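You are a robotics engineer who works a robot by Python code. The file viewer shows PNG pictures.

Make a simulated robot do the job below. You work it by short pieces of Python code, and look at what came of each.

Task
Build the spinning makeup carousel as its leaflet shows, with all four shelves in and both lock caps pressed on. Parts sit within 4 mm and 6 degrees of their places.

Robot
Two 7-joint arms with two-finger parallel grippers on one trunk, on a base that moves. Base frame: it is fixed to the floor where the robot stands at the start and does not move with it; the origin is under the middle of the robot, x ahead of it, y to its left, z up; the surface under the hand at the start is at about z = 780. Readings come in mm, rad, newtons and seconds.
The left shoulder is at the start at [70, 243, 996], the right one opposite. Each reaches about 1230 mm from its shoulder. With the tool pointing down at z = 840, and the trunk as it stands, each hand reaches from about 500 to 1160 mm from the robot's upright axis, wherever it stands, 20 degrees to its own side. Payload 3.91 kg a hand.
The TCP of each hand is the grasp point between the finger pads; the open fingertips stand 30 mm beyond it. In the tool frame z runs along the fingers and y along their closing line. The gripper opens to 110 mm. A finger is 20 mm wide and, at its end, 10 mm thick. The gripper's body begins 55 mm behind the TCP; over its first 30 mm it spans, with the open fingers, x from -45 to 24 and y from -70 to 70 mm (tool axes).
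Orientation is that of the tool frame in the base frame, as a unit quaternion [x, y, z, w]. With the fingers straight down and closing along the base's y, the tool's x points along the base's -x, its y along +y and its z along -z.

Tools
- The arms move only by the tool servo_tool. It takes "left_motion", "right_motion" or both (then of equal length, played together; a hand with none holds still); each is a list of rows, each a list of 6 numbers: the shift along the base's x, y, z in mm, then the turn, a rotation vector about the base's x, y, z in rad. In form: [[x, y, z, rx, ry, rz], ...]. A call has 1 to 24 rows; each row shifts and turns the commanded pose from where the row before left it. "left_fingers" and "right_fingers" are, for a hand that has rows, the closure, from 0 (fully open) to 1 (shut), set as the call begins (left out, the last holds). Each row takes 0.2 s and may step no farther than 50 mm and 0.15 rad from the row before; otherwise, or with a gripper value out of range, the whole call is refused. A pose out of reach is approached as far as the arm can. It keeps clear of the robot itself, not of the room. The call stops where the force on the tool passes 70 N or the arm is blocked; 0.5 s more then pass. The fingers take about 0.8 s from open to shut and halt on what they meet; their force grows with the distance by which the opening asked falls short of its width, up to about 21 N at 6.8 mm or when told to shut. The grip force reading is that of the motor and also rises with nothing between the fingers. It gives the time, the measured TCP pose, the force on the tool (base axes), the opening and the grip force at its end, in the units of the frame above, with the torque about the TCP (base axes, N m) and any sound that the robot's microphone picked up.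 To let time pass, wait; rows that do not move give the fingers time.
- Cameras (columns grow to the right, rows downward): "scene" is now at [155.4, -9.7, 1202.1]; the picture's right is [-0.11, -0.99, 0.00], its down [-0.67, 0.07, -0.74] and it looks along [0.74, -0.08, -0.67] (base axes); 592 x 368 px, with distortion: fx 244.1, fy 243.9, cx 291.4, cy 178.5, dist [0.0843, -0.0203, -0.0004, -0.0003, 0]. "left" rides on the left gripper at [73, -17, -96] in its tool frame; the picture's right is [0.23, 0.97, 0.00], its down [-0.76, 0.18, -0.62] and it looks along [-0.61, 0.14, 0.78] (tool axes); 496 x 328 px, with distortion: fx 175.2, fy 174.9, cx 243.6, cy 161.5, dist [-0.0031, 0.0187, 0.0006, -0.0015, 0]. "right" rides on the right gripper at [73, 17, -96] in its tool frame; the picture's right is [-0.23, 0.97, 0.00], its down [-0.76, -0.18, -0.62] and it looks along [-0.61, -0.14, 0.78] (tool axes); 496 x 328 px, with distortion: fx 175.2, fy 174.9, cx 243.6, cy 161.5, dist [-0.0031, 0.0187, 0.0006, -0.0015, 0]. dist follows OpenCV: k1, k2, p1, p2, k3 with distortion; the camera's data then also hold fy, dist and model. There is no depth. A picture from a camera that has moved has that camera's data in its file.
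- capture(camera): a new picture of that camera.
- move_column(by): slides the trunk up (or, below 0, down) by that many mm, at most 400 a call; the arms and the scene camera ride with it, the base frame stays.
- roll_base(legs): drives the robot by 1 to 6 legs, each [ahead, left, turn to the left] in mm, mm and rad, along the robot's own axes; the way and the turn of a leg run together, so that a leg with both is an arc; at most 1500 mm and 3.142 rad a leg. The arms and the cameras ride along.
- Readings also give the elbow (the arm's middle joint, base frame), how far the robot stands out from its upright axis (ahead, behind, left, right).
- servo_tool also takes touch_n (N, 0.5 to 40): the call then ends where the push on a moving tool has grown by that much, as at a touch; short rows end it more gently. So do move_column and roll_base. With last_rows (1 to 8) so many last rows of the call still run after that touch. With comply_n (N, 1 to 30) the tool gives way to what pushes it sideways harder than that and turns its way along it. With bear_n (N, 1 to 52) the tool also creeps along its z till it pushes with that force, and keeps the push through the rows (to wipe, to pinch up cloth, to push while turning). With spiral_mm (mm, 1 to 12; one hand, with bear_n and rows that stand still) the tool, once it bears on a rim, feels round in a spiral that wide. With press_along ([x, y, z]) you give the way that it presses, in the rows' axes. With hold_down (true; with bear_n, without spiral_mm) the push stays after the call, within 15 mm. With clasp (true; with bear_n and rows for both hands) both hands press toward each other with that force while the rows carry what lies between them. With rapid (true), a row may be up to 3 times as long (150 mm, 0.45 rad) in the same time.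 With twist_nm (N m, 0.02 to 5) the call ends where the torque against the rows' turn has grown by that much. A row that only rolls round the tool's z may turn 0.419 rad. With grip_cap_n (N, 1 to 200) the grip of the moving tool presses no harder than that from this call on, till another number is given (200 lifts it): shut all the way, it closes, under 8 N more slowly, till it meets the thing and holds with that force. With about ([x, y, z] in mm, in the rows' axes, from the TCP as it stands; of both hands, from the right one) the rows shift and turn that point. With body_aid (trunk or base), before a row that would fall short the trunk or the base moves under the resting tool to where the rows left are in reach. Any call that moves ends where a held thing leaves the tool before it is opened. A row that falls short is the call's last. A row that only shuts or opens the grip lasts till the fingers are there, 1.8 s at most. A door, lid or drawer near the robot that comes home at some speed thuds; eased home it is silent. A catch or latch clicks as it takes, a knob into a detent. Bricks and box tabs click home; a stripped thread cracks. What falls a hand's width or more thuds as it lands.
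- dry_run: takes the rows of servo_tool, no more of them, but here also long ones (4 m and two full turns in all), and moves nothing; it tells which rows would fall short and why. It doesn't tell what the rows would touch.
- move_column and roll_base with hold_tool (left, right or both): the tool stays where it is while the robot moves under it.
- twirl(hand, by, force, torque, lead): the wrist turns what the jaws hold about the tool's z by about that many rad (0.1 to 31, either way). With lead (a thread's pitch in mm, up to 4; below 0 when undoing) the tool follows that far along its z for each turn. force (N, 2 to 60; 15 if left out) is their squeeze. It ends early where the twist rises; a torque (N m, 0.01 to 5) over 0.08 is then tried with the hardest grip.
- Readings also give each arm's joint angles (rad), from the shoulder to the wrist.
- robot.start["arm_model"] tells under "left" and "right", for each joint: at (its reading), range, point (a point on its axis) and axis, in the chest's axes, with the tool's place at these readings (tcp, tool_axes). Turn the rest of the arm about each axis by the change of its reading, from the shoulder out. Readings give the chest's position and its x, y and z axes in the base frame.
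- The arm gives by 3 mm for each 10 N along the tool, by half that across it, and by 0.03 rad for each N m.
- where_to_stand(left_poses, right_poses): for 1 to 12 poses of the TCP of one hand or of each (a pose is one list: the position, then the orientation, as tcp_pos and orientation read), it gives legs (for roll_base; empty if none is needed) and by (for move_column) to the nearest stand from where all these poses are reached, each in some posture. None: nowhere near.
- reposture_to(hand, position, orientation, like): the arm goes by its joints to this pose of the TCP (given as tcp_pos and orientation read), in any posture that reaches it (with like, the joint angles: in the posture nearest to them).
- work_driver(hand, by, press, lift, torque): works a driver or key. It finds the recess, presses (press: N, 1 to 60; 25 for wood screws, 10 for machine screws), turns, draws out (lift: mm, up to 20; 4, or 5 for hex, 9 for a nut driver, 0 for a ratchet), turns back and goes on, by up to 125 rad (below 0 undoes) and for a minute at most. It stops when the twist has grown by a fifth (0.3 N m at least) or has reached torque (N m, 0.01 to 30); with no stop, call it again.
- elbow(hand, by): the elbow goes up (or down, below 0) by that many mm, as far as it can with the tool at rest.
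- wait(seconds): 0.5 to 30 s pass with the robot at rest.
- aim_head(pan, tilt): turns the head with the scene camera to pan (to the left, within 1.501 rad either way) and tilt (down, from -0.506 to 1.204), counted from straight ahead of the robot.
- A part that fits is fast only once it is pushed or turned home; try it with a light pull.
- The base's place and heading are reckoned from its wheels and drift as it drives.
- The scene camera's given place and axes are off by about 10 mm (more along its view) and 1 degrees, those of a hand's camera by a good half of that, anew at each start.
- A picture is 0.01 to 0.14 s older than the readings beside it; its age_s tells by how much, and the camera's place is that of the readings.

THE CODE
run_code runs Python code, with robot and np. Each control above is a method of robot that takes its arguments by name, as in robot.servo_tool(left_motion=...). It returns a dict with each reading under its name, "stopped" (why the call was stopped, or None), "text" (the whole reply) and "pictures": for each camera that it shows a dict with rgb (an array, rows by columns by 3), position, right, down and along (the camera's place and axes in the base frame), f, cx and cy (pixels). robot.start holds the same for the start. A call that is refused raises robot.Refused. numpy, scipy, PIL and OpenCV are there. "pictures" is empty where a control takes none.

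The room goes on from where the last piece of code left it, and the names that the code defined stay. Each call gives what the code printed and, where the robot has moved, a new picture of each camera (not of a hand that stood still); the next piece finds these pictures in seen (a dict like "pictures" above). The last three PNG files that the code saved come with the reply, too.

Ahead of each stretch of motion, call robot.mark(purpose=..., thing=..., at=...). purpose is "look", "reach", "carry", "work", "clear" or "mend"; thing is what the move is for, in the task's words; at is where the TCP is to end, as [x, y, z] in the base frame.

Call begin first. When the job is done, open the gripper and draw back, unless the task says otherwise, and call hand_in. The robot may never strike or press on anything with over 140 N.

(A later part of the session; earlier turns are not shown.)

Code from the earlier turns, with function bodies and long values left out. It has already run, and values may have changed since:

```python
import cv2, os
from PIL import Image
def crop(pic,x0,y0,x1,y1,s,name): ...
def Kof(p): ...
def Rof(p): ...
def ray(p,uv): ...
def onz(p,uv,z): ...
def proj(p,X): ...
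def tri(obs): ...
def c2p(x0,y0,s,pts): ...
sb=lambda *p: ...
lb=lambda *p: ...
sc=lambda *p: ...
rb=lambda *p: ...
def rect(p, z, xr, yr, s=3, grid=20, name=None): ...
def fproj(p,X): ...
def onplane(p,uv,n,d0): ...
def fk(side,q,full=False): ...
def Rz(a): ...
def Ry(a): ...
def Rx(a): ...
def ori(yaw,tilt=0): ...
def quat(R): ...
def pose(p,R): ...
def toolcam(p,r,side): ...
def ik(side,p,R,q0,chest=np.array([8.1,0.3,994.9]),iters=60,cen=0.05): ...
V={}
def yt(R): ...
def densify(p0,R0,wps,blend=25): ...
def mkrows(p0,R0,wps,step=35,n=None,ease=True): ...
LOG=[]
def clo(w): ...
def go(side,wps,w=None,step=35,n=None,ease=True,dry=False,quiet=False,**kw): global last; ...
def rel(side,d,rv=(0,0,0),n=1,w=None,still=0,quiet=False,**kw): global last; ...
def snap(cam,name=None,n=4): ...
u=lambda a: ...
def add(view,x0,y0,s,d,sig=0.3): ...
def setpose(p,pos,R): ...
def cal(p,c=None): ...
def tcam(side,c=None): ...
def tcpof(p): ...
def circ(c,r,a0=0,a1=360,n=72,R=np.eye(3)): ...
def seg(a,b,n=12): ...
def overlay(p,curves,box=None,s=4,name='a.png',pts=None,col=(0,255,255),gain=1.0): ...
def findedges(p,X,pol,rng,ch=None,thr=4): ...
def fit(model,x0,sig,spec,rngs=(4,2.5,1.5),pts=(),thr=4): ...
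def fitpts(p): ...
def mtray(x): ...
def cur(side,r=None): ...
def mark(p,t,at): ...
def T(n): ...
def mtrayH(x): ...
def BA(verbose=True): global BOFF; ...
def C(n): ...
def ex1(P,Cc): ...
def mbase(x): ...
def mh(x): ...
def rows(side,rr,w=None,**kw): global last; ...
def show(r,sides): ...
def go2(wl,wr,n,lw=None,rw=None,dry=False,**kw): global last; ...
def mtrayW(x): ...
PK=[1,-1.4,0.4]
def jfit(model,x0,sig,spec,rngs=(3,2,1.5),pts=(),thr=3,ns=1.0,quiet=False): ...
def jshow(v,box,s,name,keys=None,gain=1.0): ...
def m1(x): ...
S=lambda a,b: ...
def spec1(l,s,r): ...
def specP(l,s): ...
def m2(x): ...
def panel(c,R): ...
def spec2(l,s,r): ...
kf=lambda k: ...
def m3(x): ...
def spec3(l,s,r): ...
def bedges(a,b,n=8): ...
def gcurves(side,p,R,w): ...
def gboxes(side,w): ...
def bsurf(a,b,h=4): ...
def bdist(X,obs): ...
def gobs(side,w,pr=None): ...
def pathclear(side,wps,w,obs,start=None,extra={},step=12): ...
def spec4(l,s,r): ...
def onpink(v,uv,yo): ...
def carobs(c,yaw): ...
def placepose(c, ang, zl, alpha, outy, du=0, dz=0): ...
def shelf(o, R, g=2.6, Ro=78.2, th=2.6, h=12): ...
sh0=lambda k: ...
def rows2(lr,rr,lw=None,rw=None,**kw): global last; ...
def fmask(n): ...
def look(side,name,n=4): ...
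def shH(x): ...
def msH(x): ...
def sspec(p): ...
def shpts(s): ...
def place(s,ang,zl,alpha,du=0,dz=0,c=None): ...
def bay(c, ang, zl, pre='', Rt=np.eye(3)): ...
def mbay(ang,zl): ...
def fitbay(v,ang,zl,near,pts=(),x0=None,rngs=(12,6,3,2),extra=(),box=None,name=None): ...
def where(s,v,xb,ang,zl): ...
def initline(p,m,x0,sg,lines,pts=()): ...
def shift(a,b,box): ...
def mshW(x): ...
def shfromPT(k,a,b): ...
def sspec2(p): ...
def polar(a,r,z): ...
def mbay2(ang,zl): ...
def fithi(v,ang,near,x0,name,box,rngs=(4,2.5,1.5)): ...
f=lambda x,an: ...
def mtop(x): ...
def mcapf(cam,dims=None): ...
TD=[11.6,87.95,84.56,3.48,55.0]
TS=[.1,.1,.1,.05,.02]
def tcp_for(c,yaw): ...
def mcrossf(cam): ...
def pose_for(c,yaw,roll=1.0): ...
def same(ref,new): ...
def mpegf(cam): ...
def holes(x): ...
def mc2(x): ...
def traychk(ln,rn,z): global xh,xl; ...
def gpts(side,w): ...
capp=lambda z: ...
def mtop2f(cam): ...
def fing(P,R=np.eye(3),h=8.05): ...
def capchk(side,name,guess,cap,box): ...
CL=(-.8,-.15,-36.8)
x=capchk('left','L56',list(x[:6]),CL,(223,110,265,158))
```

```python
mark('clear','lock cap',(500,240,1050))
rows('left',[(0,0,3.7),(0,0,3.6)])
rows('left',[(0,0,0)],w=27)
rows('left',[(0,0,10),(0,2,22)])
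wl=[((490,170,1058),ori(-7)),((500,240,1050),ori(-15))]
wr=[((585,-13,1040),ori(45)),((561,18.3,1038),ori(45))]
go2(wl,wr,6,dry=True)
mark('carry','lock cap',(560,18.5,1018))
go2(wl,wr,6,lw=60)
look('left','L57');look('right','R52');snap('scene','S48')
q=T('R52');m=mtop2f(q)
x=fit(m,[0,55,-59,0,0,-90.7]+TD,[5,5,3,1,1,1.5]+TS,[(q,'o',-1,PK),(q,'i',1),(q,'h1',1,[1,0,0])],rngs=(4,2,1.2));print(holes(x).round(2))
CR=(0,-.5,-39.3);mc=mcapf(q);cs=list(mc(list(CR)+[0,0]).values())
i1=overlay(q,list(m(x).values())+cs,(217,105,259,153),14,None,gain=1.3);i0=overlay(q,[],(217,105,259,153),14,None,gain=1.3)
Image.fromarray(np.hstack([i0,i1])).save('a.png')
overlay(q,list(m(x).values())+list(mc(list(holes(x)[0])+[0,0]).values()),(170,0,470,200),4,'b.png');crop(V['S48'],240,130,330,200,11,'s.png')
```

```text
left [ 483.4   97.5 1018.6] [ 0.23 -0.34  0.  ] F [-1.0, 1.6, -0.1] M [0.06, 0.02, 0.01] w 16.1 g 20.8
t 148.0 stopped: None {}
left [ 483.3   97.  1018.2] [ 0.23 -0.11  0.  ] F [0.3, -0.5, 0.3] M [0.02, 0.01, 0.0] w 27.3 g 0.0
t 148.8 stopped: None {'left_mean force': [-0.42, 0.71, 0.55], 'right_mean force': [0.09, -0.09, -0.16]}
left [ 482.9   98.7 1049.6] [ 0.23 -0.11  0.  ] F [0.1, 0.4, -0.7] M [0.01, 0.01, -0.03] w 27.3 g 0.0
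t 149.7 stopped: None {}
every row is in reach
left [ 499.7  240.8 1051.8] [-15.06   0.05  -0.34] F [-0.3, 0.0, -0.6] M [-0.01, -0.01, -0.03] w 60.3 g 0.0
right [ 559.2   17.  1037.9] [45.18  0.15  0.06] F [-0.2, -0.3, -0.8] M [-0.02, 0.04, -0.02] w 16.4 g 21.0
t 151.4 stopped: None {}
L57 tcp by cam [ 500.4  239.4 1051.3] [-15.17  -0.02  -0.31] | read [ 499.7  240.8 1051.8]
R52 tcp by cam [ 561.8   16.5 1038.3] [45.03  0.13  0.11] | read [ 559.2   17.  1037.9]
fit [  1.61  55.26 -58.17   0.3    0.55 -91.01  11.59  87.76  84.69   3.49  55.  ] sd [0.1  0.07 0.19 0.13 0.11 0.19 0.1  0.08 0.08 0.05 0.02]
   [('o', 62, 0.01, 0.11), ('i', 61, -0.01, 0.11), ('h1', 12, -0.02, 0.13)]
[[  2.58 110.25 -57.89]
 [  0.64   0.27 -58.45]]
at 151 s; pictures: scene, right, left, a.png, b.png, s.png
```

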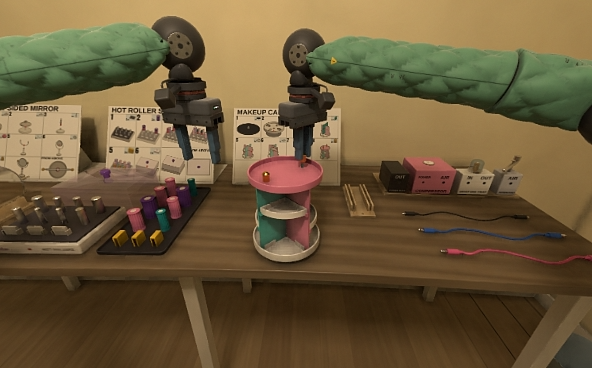

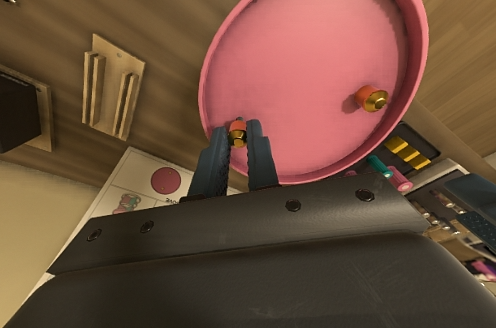

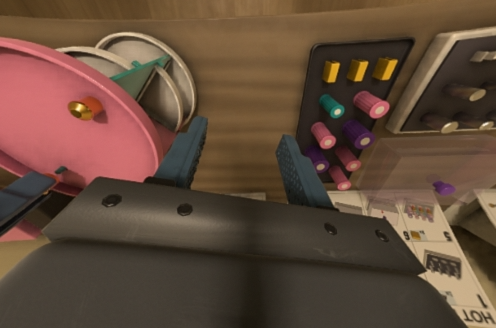

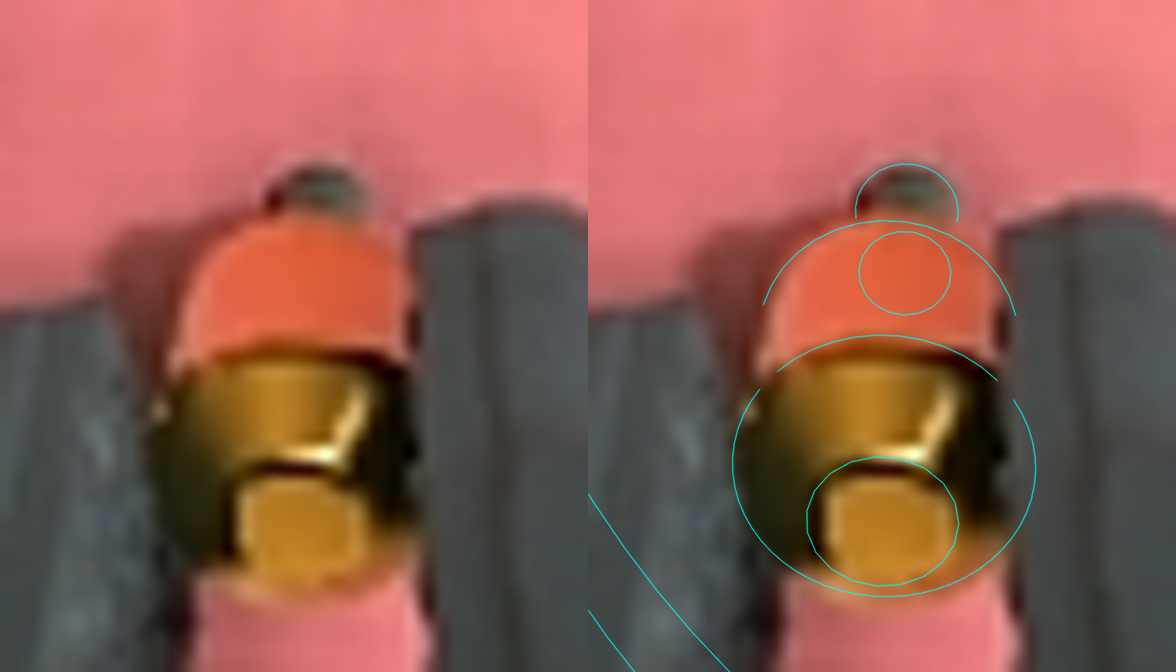

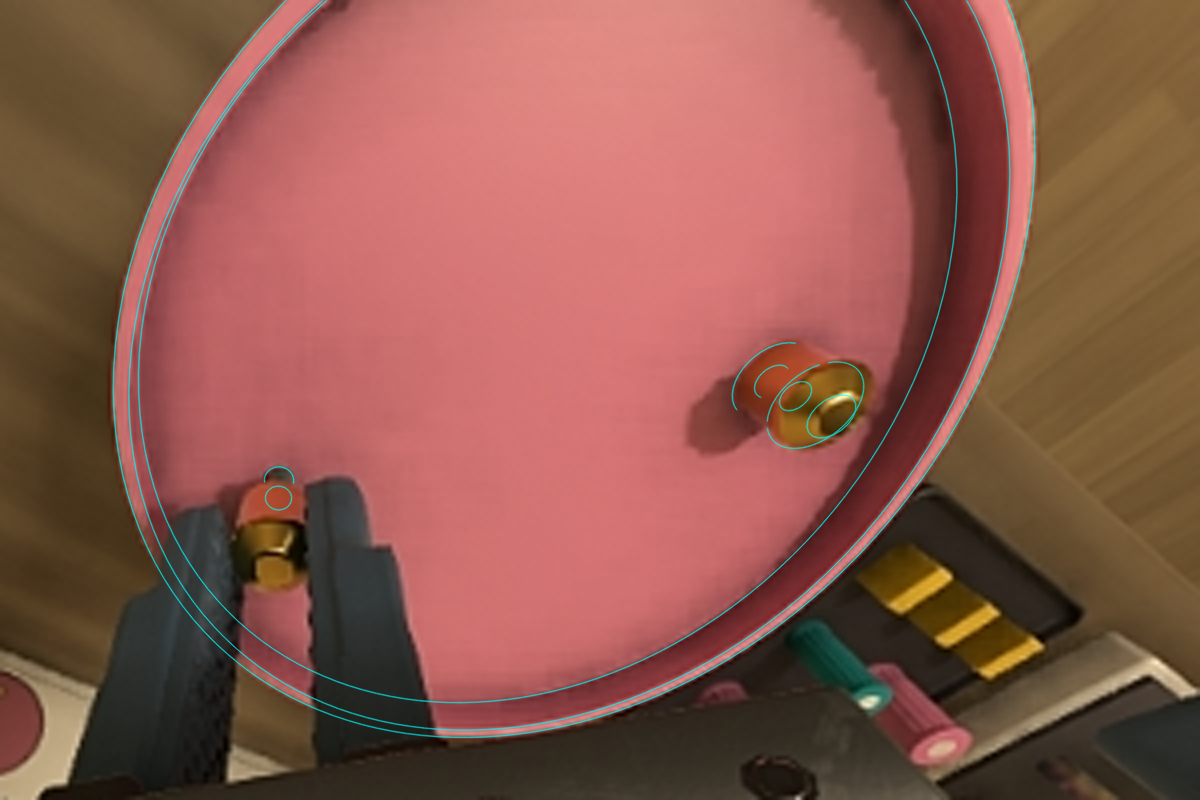

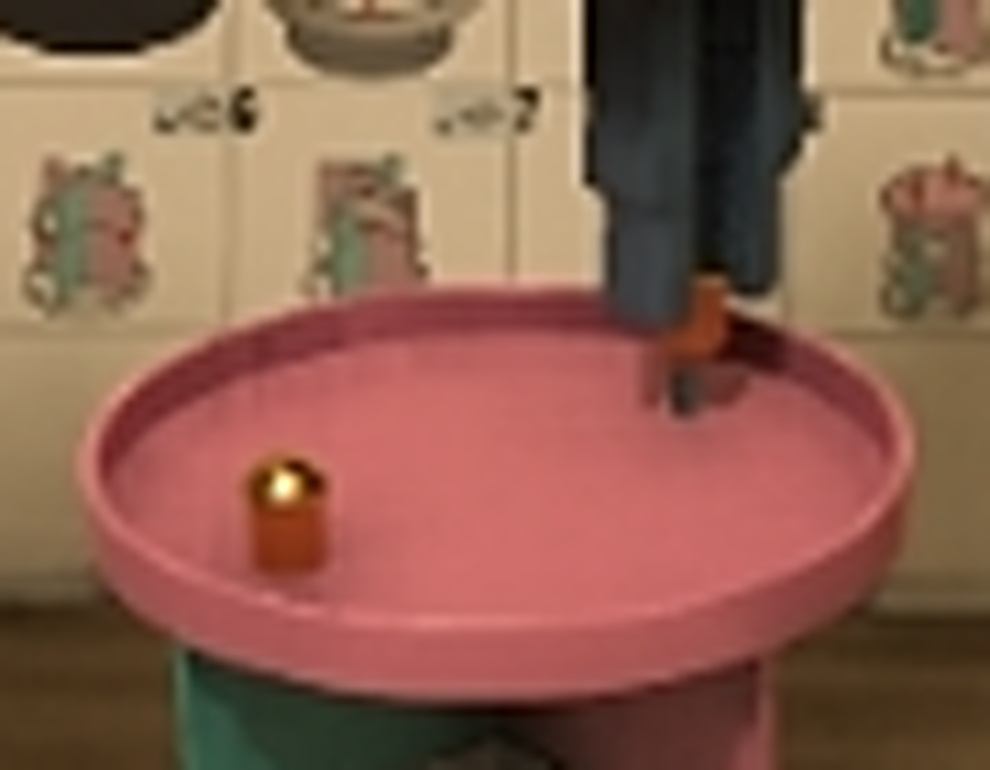

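```python
xh=x.copy()
q=C('L57');m=mtop2f(q)
xl=fit(m,[521,58,979.8,0,0,-46]+TD,[5,5,3,1,1,1]+TS,[(q,'o',-1,PK),(q,'i',1),(q,'h1',1,[1,0,0])],rngs=(4,2,1.2));print(holes(xl).round(2))
H=Rz(45.05);PR=holes(xl)[1]-H@holes(xh)[1];mc=mcapf(q)
cs=list(m(xl).values())+fing(PR+H@[0,-.5,0],H,8.2)+[circ(PR+H@CR,8,n=30)]+list(mc(list(holes(xl)[0])+[0,0]).values())
i0=overlay(q,[],(20,155,80,205),10,None,gain=1.5);i1=overlay(q,cs,(20,155,80,205),10,None,gain=1.5)
i2=overlay(q,[],(55,85,115,135),10,None,gain=1.2);i3=overlay(q,cs,(55,85,115,135),10,None,gain=1.2)
Image.fromarray(np.vstack([np.hstack([i0,i1]),np.hstack([i2,i3])])).save('a.png')
q=C('S48');m=mtop2f(q)
xs=fit(m,[521,58,979.8,0,0,-46]+TD,[2,5,3,.5,.5,.2]+TS,[(q,'o',-1,PK)],rngs=(2,1.2));print(holes(xs).round(2))
PR=holes(xs)[1]-H@holes(xh)[1]
cs=list(m(xs).values())+fing(PR+H@[0,-.5,0],H,8.2)+[circ(PR+H@CR,8,n=30)]
Image.fromarray(np.hstack([overlay(q,[],(288,145,318,175),20,None,gain=1.3),overlay(q,cs,(288,145,318,175),20,None,gain=1.3)])).save('b.png')
```

```text
fit [522.5   56.11 979.4   -0.19  -0.27 -45.88  11.57  87.98  84.51   3.48  55.  ] sd [0.25 0.49 0.46 0.16 0.17 0.24 0.09 0.08 0.08 0.05 0.02]
   [('o', 27, -0.08, 0.2), ('i', 40, 0.04, 0.12), ('h1', 16, -0.01, 0.02)]
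[[484.21  95.6  979.09]
 [560.79  16.62 979.71]]
fit [519.76  57.59 981.52  -0.16  -0.42 -46.    11.6   87.97  84.56   3.48  55.  ] sd [1.   0.19 0.47 0.15 0.15 0.2  0.1  0.1  0.1  0.05 0.02]
   [('o', 88, -0.0, 0.11)]
[[481.55  97.16 981.13]
 [557.96  18.03 981.9 ]]
at 151 s; pictures: a.png, b.png
```

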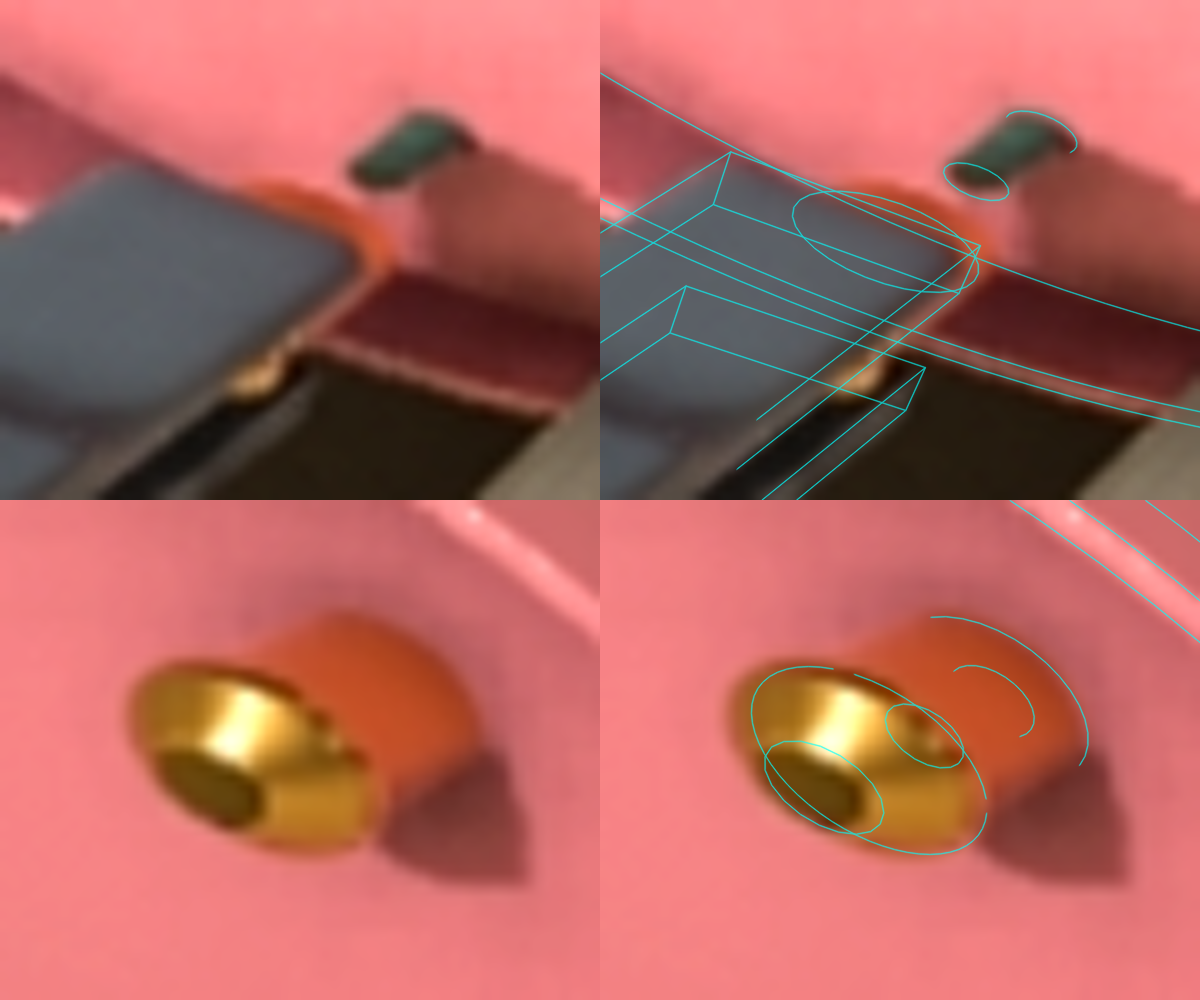

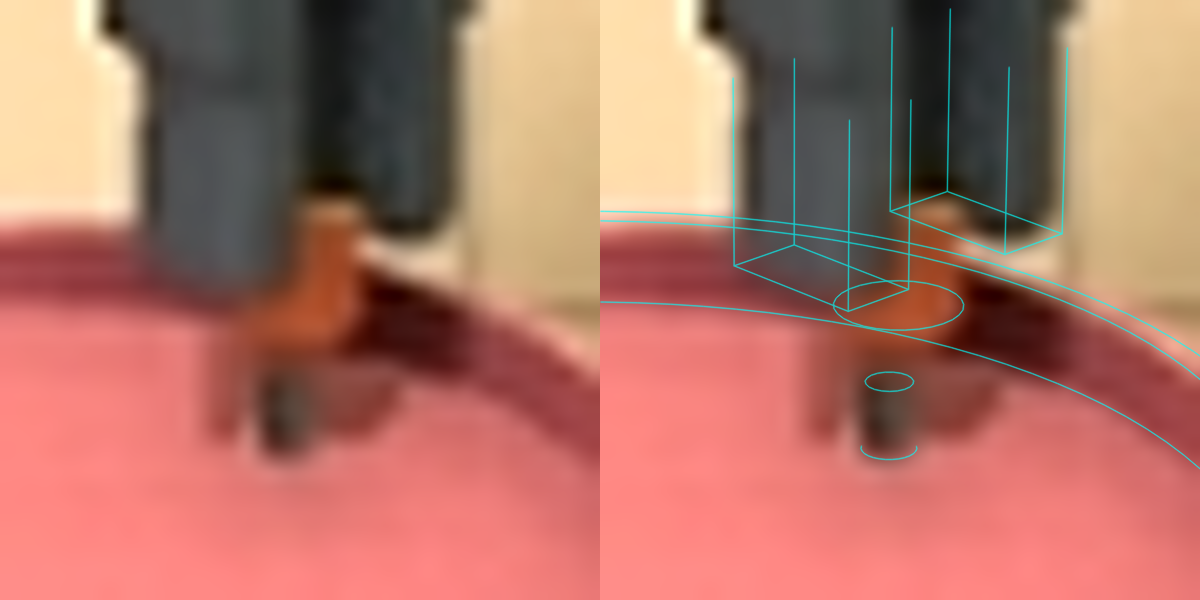

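```python
CAPD=[8.0,9.0,17.5,4.0,23.0];CR=(.9,-.7,-41.3)
rows('right',[(-.95,.6,-3.5),(0,0,-1.8)])
def capchkR(name,guess):
    look('right',name);q=T(name);m0=mtop2f(q);mc=mcapf(q)
    def m(x):
        d=m0(x);d.update({'c'+k:v for k,v in mc(list(holes(x)[0])+list(x[3:5])).items()});return d
    x=fit(m,list(guess)+TD,[5,5,3,1,1,1]+TS,[(q,'o',-1,PK),(q,'i',1),(q,'cb',0,[0,0,1])],rngs=(3,2,1.2));print(holes(x).round(2))
    cs=list(mc(list(CR)+[0,0]).values());box=(217,105,259,153)
    Image.fromarray(np.hstack([overlay(q,[],box,14,None,gain=1.3),overlay(q,list(m(x).values())+cs,box,14,None,gain=1.3)])).save('a.png')
    print('cap in hand',shift('R52',name,(231,126,246,150)));return x
x=capchkR('R53',[1.8,54.2,-52.9,.3,.5,-91])
snap('scene','S49');crop(V['S49'],282,140,327,180,20,'s.png')
```

```text
right [ 558.3   19.2 1032.3] [45.18  0.21 -0.09] F [0.2, 0.1, 0.6] M [-0.01, 0.0, 0.0] w 16.4 g 20.7
t 152.2 stopped: None {}
R53 tcp by cam [ 560.7   19.6 1032.4] [45.21  0.13 -0.06] | read [ 558.3   19.2 1032.3]
fit [  1.59  52.83 -53.06   0.32   0.48 -90.82  11.56  87.76  84.71   3.48  55.  ] sd [0.1  0.08 0.18 0.13 0.12 0.17 0.1  0.08 0.08 0.05 0.02]
   [('o', 60, -0.01, 0.09), ('i', 58, 0.01, 0.1), ('cb', 16, 0.04, 0.43)]
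[[  2.38 107.82 -52.76]
 [  0.8   -2.16 -53.37]]
cap in hand [0.02 0.04]
at 152 s; pictures: scene, right, a.png, s.png
```

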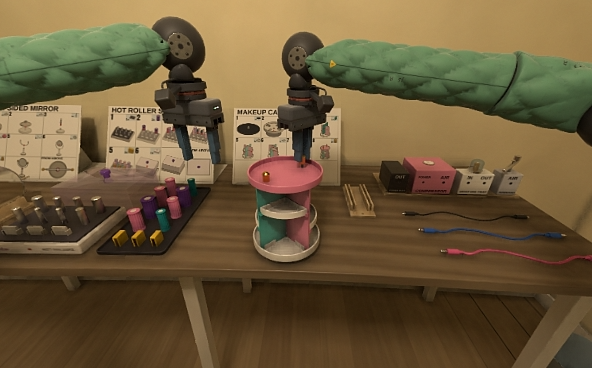

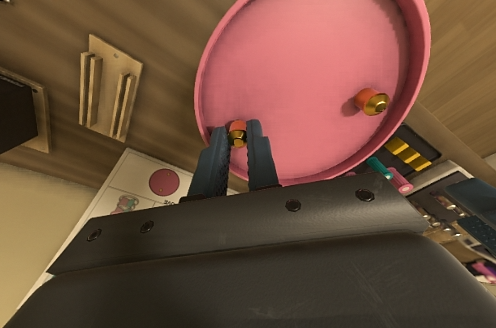

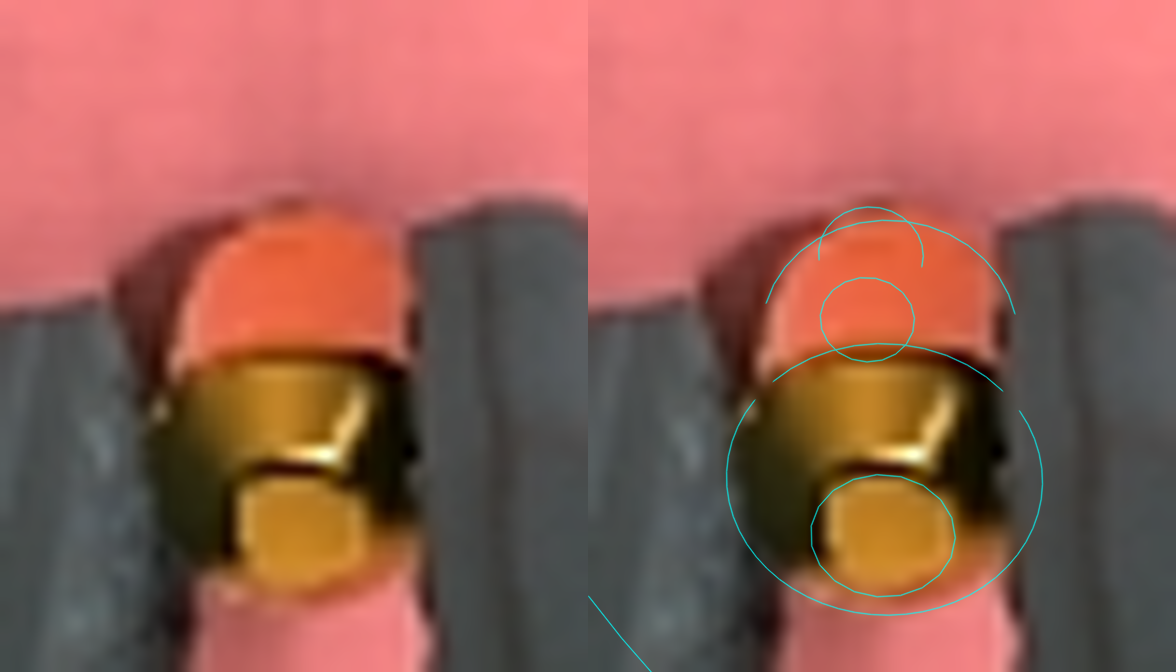

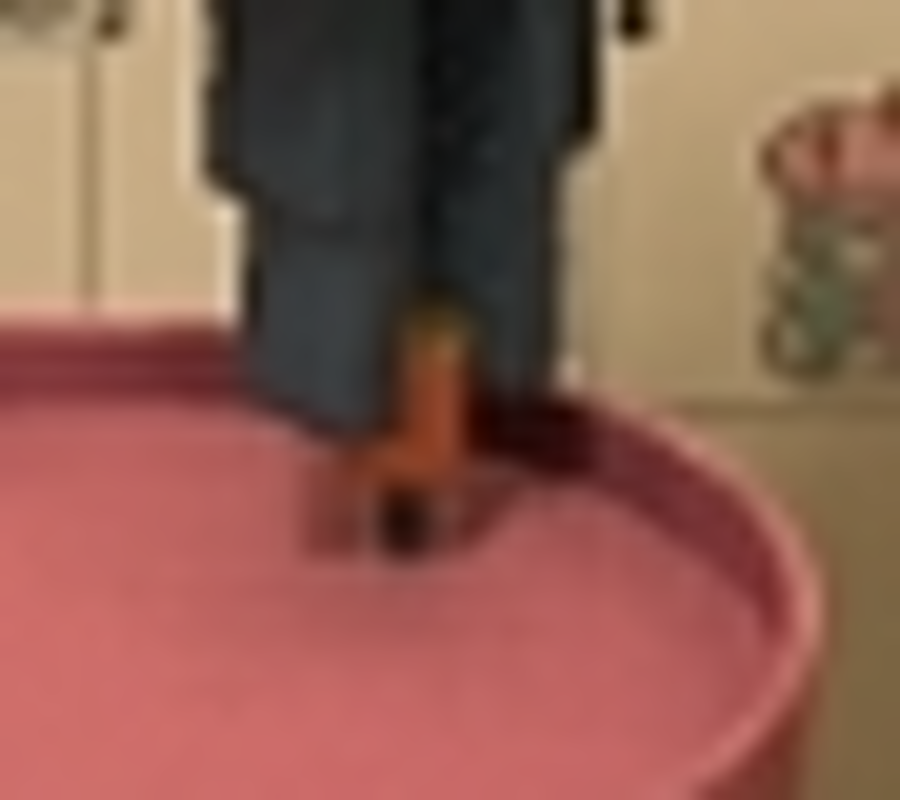

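```python
rows('right',[(.8,-.8,-.6),(0,0,-1.2),(0,0,-1.2),(0,0,-1.0)],touch_n=4)
x=capchkR('R54',[1.6,54,-49.2,.3,.5,-90.9])
snap('scene','S50');crop(V['S50'],282,140,327,180,20,'s.png')
```

```text
right [ 559.6   17.7 1029.7] [45.18  0.15  0.06] F [0.3, -0.2, -0.1] M [0.0, 0.05, -0.01] w 16.4 g 21.2
t 153.7 stopped: None {}
R54 tcp by cam [ 560.7   18.5 1029. ] [45.14  0.25 -0.02] | read [ 559.6   17.7 1029.7]
fit [  1.2   54.3  -49.3    0.3    0.44 -90.92  11.54  87.75  84.7    3.48  55.  ] sd [0.1  0.08 0.19 0.14 0.12 0.23 0.1  0.08 0.08 0.05 0.02]
   [('o', 56, -0.01, 0.1), ('i', 56, 0.01, 0.12), ('cb', 15, 0.16, 0.47)]
[[  2.08 109.3  -49.01]
 [  0.32  -0.69 -49.58]]
cap in hand [0.04 0.03]
at 154 s; pictures: scene, right, a.png, s.png
```

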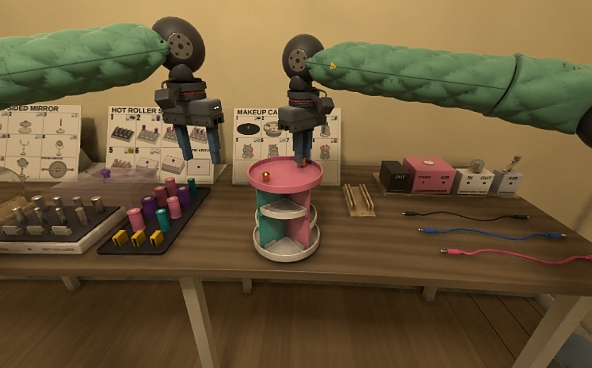

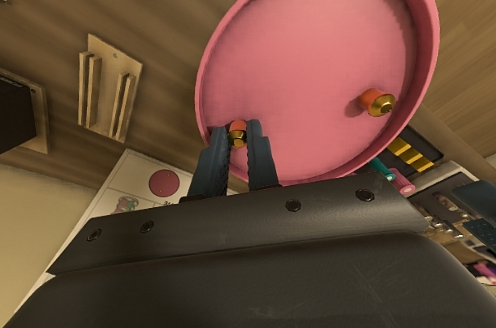

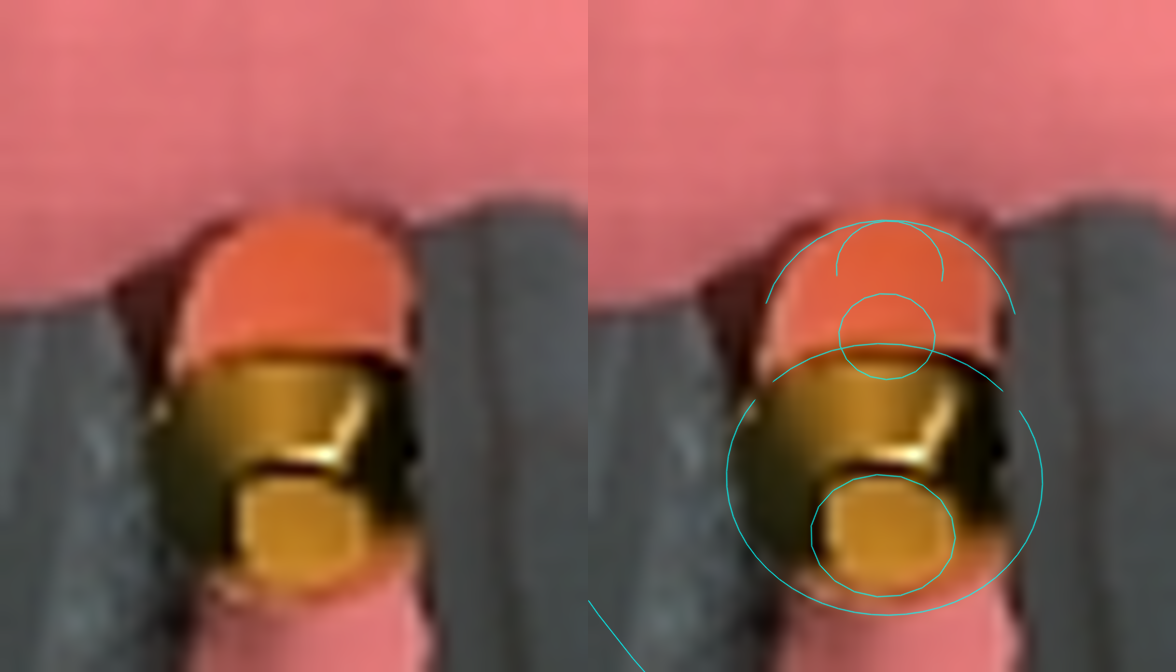

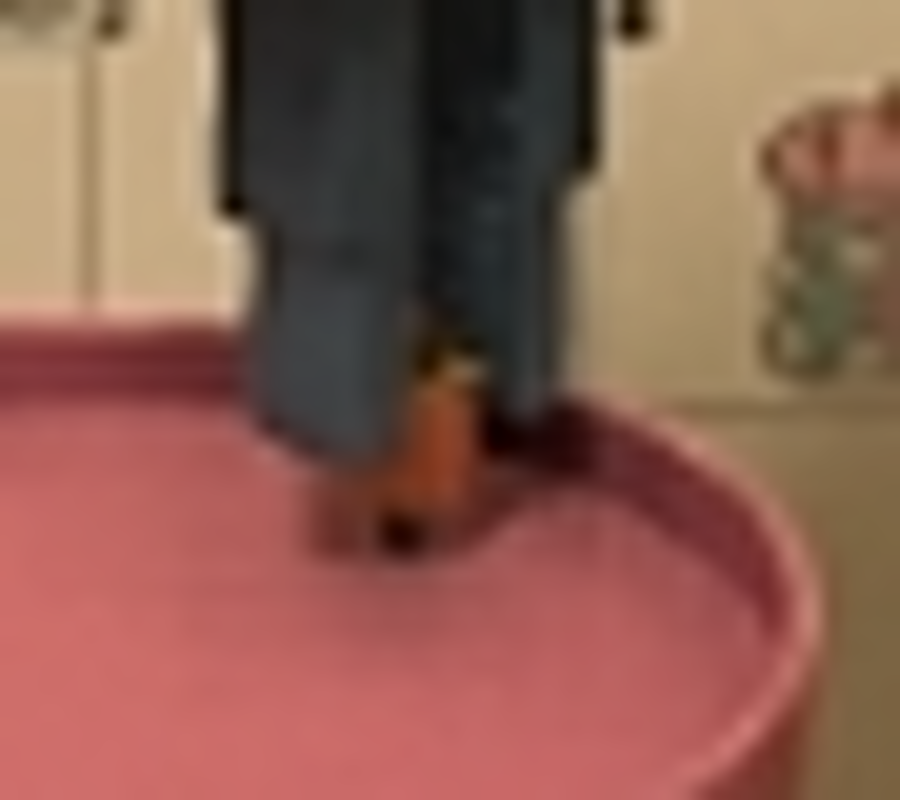

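```python
mark('work','lock cap',(559.6,17.7,1021))
rows('right',[(0,0,-1.3)]*14,touch_n=17)
x=capchkR('R55',[1.2,54.3,-49.3+(1029.3-cur('right')[0][2]),.3,.5,-90.9])
snap('scene','S51');crop(V['S51'],240,130,330,200,11,'s.png')
```

```text
right [ 558.9   19.1 1020.3] [45.39  0.32 -0.13] F [-0.3, 0.0, 0.9] M [0.02, 0.0, 0.03] w 16.4 g 21.1
t 156.9 stopped: stopped in row 14 (right hand): the force on the tool changed by as much as was asked; the commanded pose now lies on the row's line, as far along as the tool got {'heard': 'snap'}
R55 tcp by cam [ 561.    18.4 1021.4] [45.18  0.27 -0.17] | read [ 558.9   19.1 1020.3]
fit [  1.79  54.02 -40.81   0.32   0.37 -90.67  11.51  87.74  84.68   3.48  55.  ] sd [0.1  0.08 0.18 0.13 0.12 0.21 0.1  0.08 0.08 0.05 0.02]
   [('o', 51, -0.0, 0.09), ('i', 51, 0.0, 0.1), ('cb', 15, 0.48, 0.6)]
[[  2.43 109.02 -40.51]
 [  1.15  -0.97 -41.11]]
cap in hand [0.1  0.11]
at 157 s; pictures: scene, right, a.png, s.png
```

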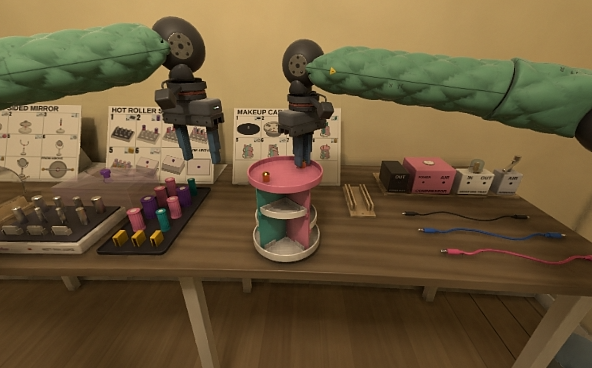

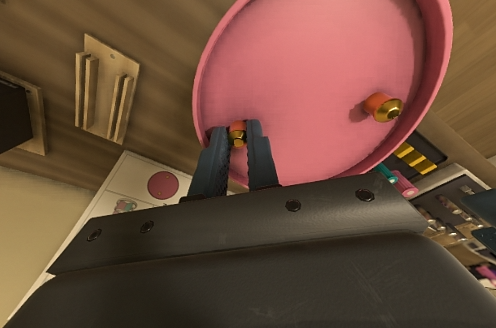

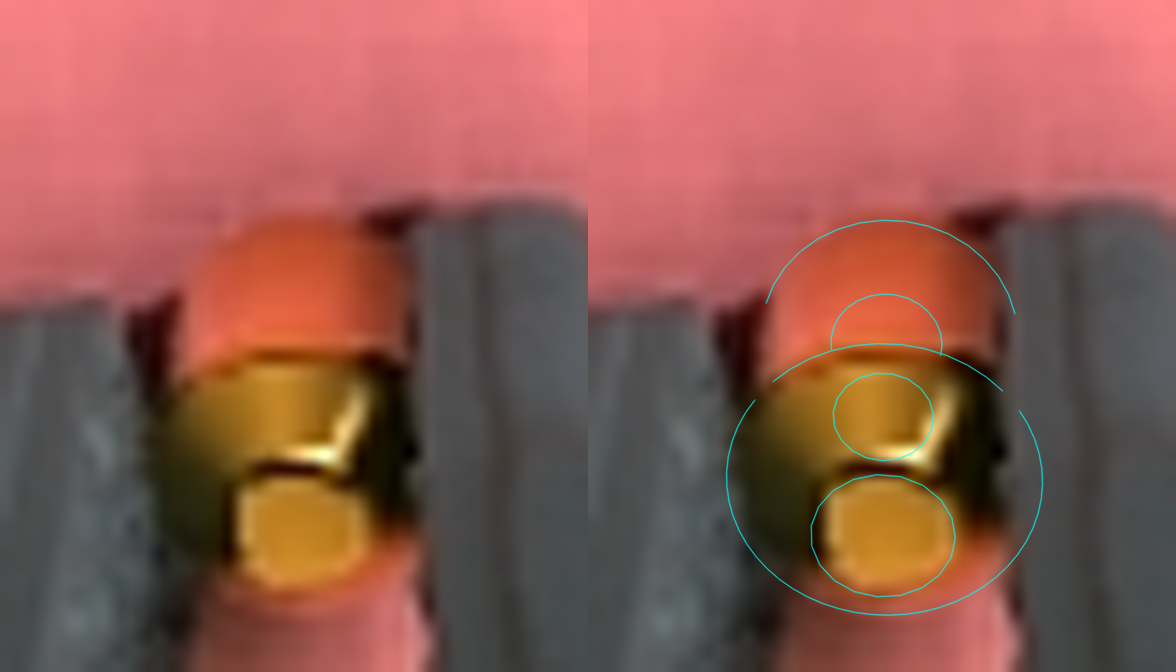

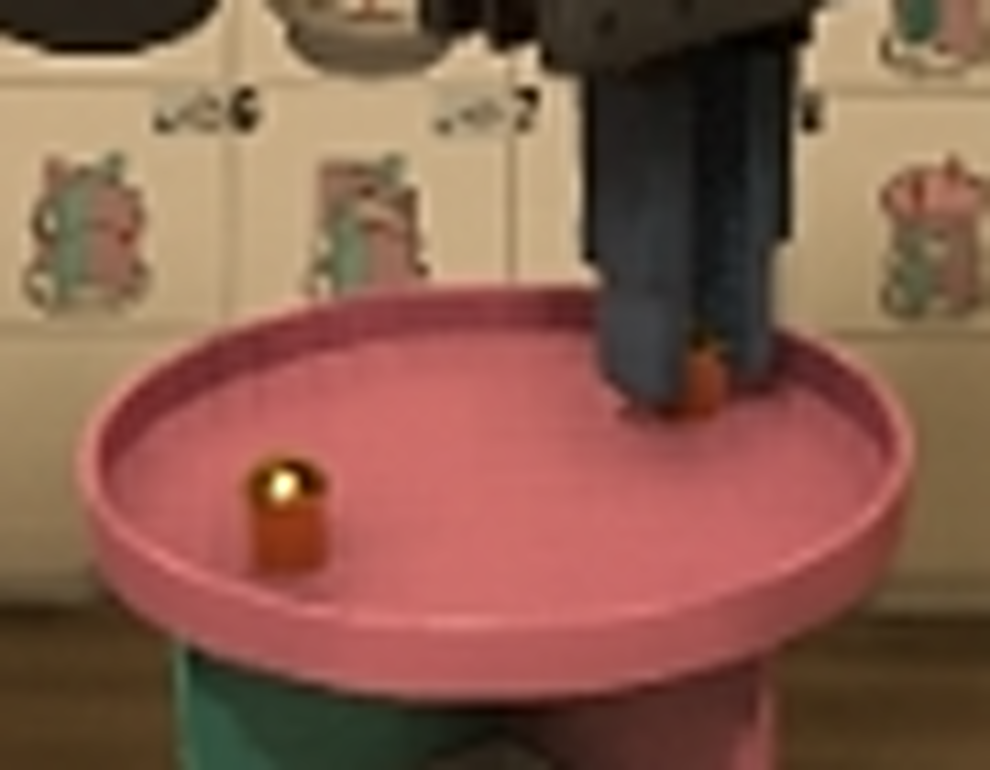

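```python
rows('right',[(0,0,.8),(0,0,.8),(0,0,0),(0,0,0),(0,0,0)])
x=capchkR('R56',x[:6]);print('bg',shift('R55','R56',(20,20,180,150)))
```

```text
right [ 558.9   19.1 1020.3] [45.28  0.32 -0.13] F [-1.4, 0.9, -3.5] M [0.02, 0.0, 0.01] w 16.4 g 21.1
t 158.0 stopped: None {'left_mean force': [0.01, -0.07, -0.08], 'right_mean force': [-0.52, 0.69, -1.49]}
R56 tcp by cam [ 561.    18.4 1021.4] [45.17  0.25 -0.15] | read [ 558.9   19.1 1020.3]
fit [  1.93  54.03 -40.93   0.36   0.39 -90.56  11.52  87.75  84.69   3.48  55.  ] sd [0.09 0.08 0.18 0.12 0.11 0.21 0.1  0.08 0.08 0.05 0.02]
   [('o', 51, -0.0, 0.1), ('i', 52, 0.02, 0.1), ('cb', 14, 0.3, 0.45)]
[[  2.47 109.03 -40.59]
 [  1.39  -0.97 -41.27]]
cap in hand [0.08 0.12]
bg [0.05 0.14]
at 158 s; pictures: scene, a.png
```

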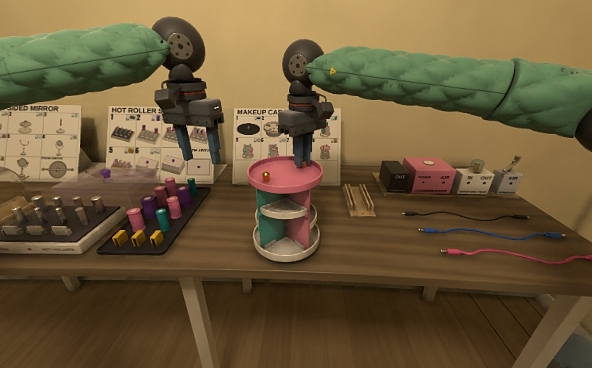

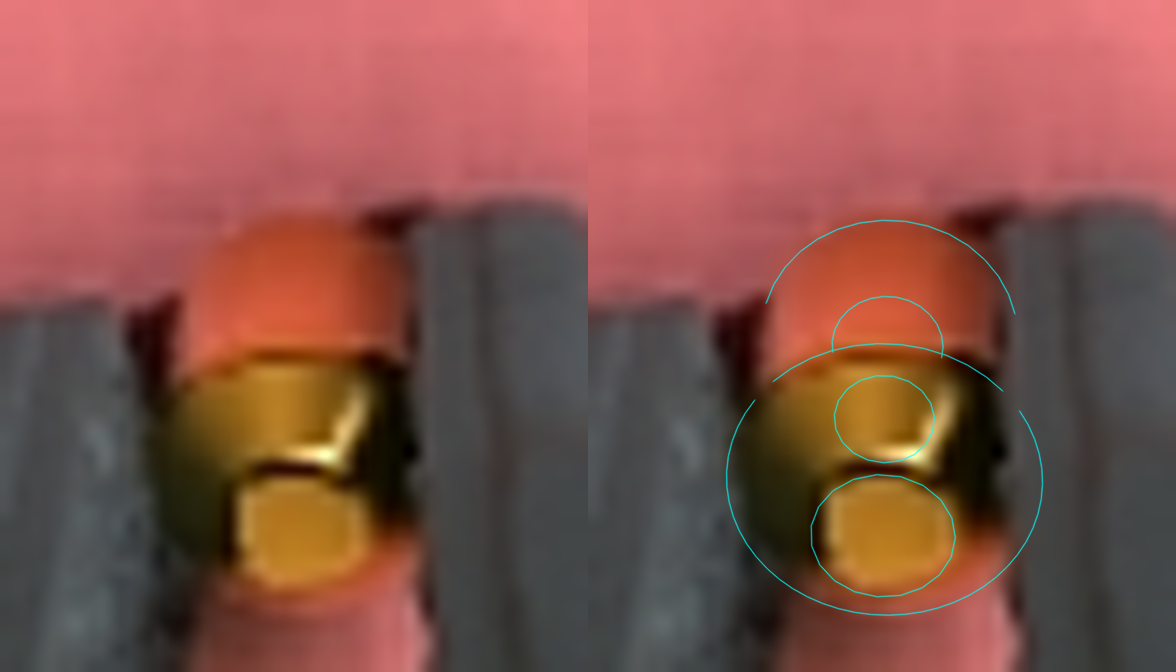

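```python
mark('clear','lock cap',(590,-150,1060))
rows('right',[(0,0,0)],w=27)
rows('right',[(0,0,10),(0,-2,22)])
go('right',[((575,-60,1062),ori(45)),((590,-150,1060),ori(45))],w=60,n=6)
look('left','L58');look('right','R57');snap('scene','S52')
crop(V['S52'],230,140,340,270,8,'s.png')
Image.fromarray(cv2.resize(V['L58']['rgb'][0:220,0:230][::-1,::-1],None,fx=4,fy=4,interpolation=cv2.INTER_CUBIC)).save('a.png')
Image.fromarray(cv2.resize(V['R57']['rgb'][0:220,266:496][::-1,::-1],None,fx=4,fy=4,interpolation=cv2.INTER_CUBIC)).save('b.png')
```

```text
right [ 557.5   18.2 1023. ] [45.28  0.21 -0.09] F [-0.7, 0.1, -0.6] M [-0.01, 0.02, 0.01] w 27.2 g 0.2
t 159.1 stopped: None {'left_mean force': [0.13, -0.1, -0.15], 'right_mean force': [-0.34, 0.13, -0.4]}
right [ 559.3   16.5 1054.6] [45.28  0.21 -0.09] F [1.1, -0.2, 0.1] M [0.03, -0.01, 0.0] w 27.2 g 0.1
t 160.1 stopped: None {}
right [ 587.4 -148.3 1060.4] [45.39  0.21 -0.09] F [0.2, 0.3, 0.3] M [0.03, 0.02, 0.02] w 60.4 g 0.1
t 161.6 stopped: None {}
L58 tcp by cam [ 499.5  240.  1051.2] [-15.13   0.01  -0.17] | read [ 500.2  240.7 1050.6]
R57 tcp by cam [ 590.1 -148.2 1060.3] [45.14  0.24 -0.02] | read [ 587.4 -148.3 1060.4]
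at 162 s; pictures: scene, right, s.png, a.png, b.png
```

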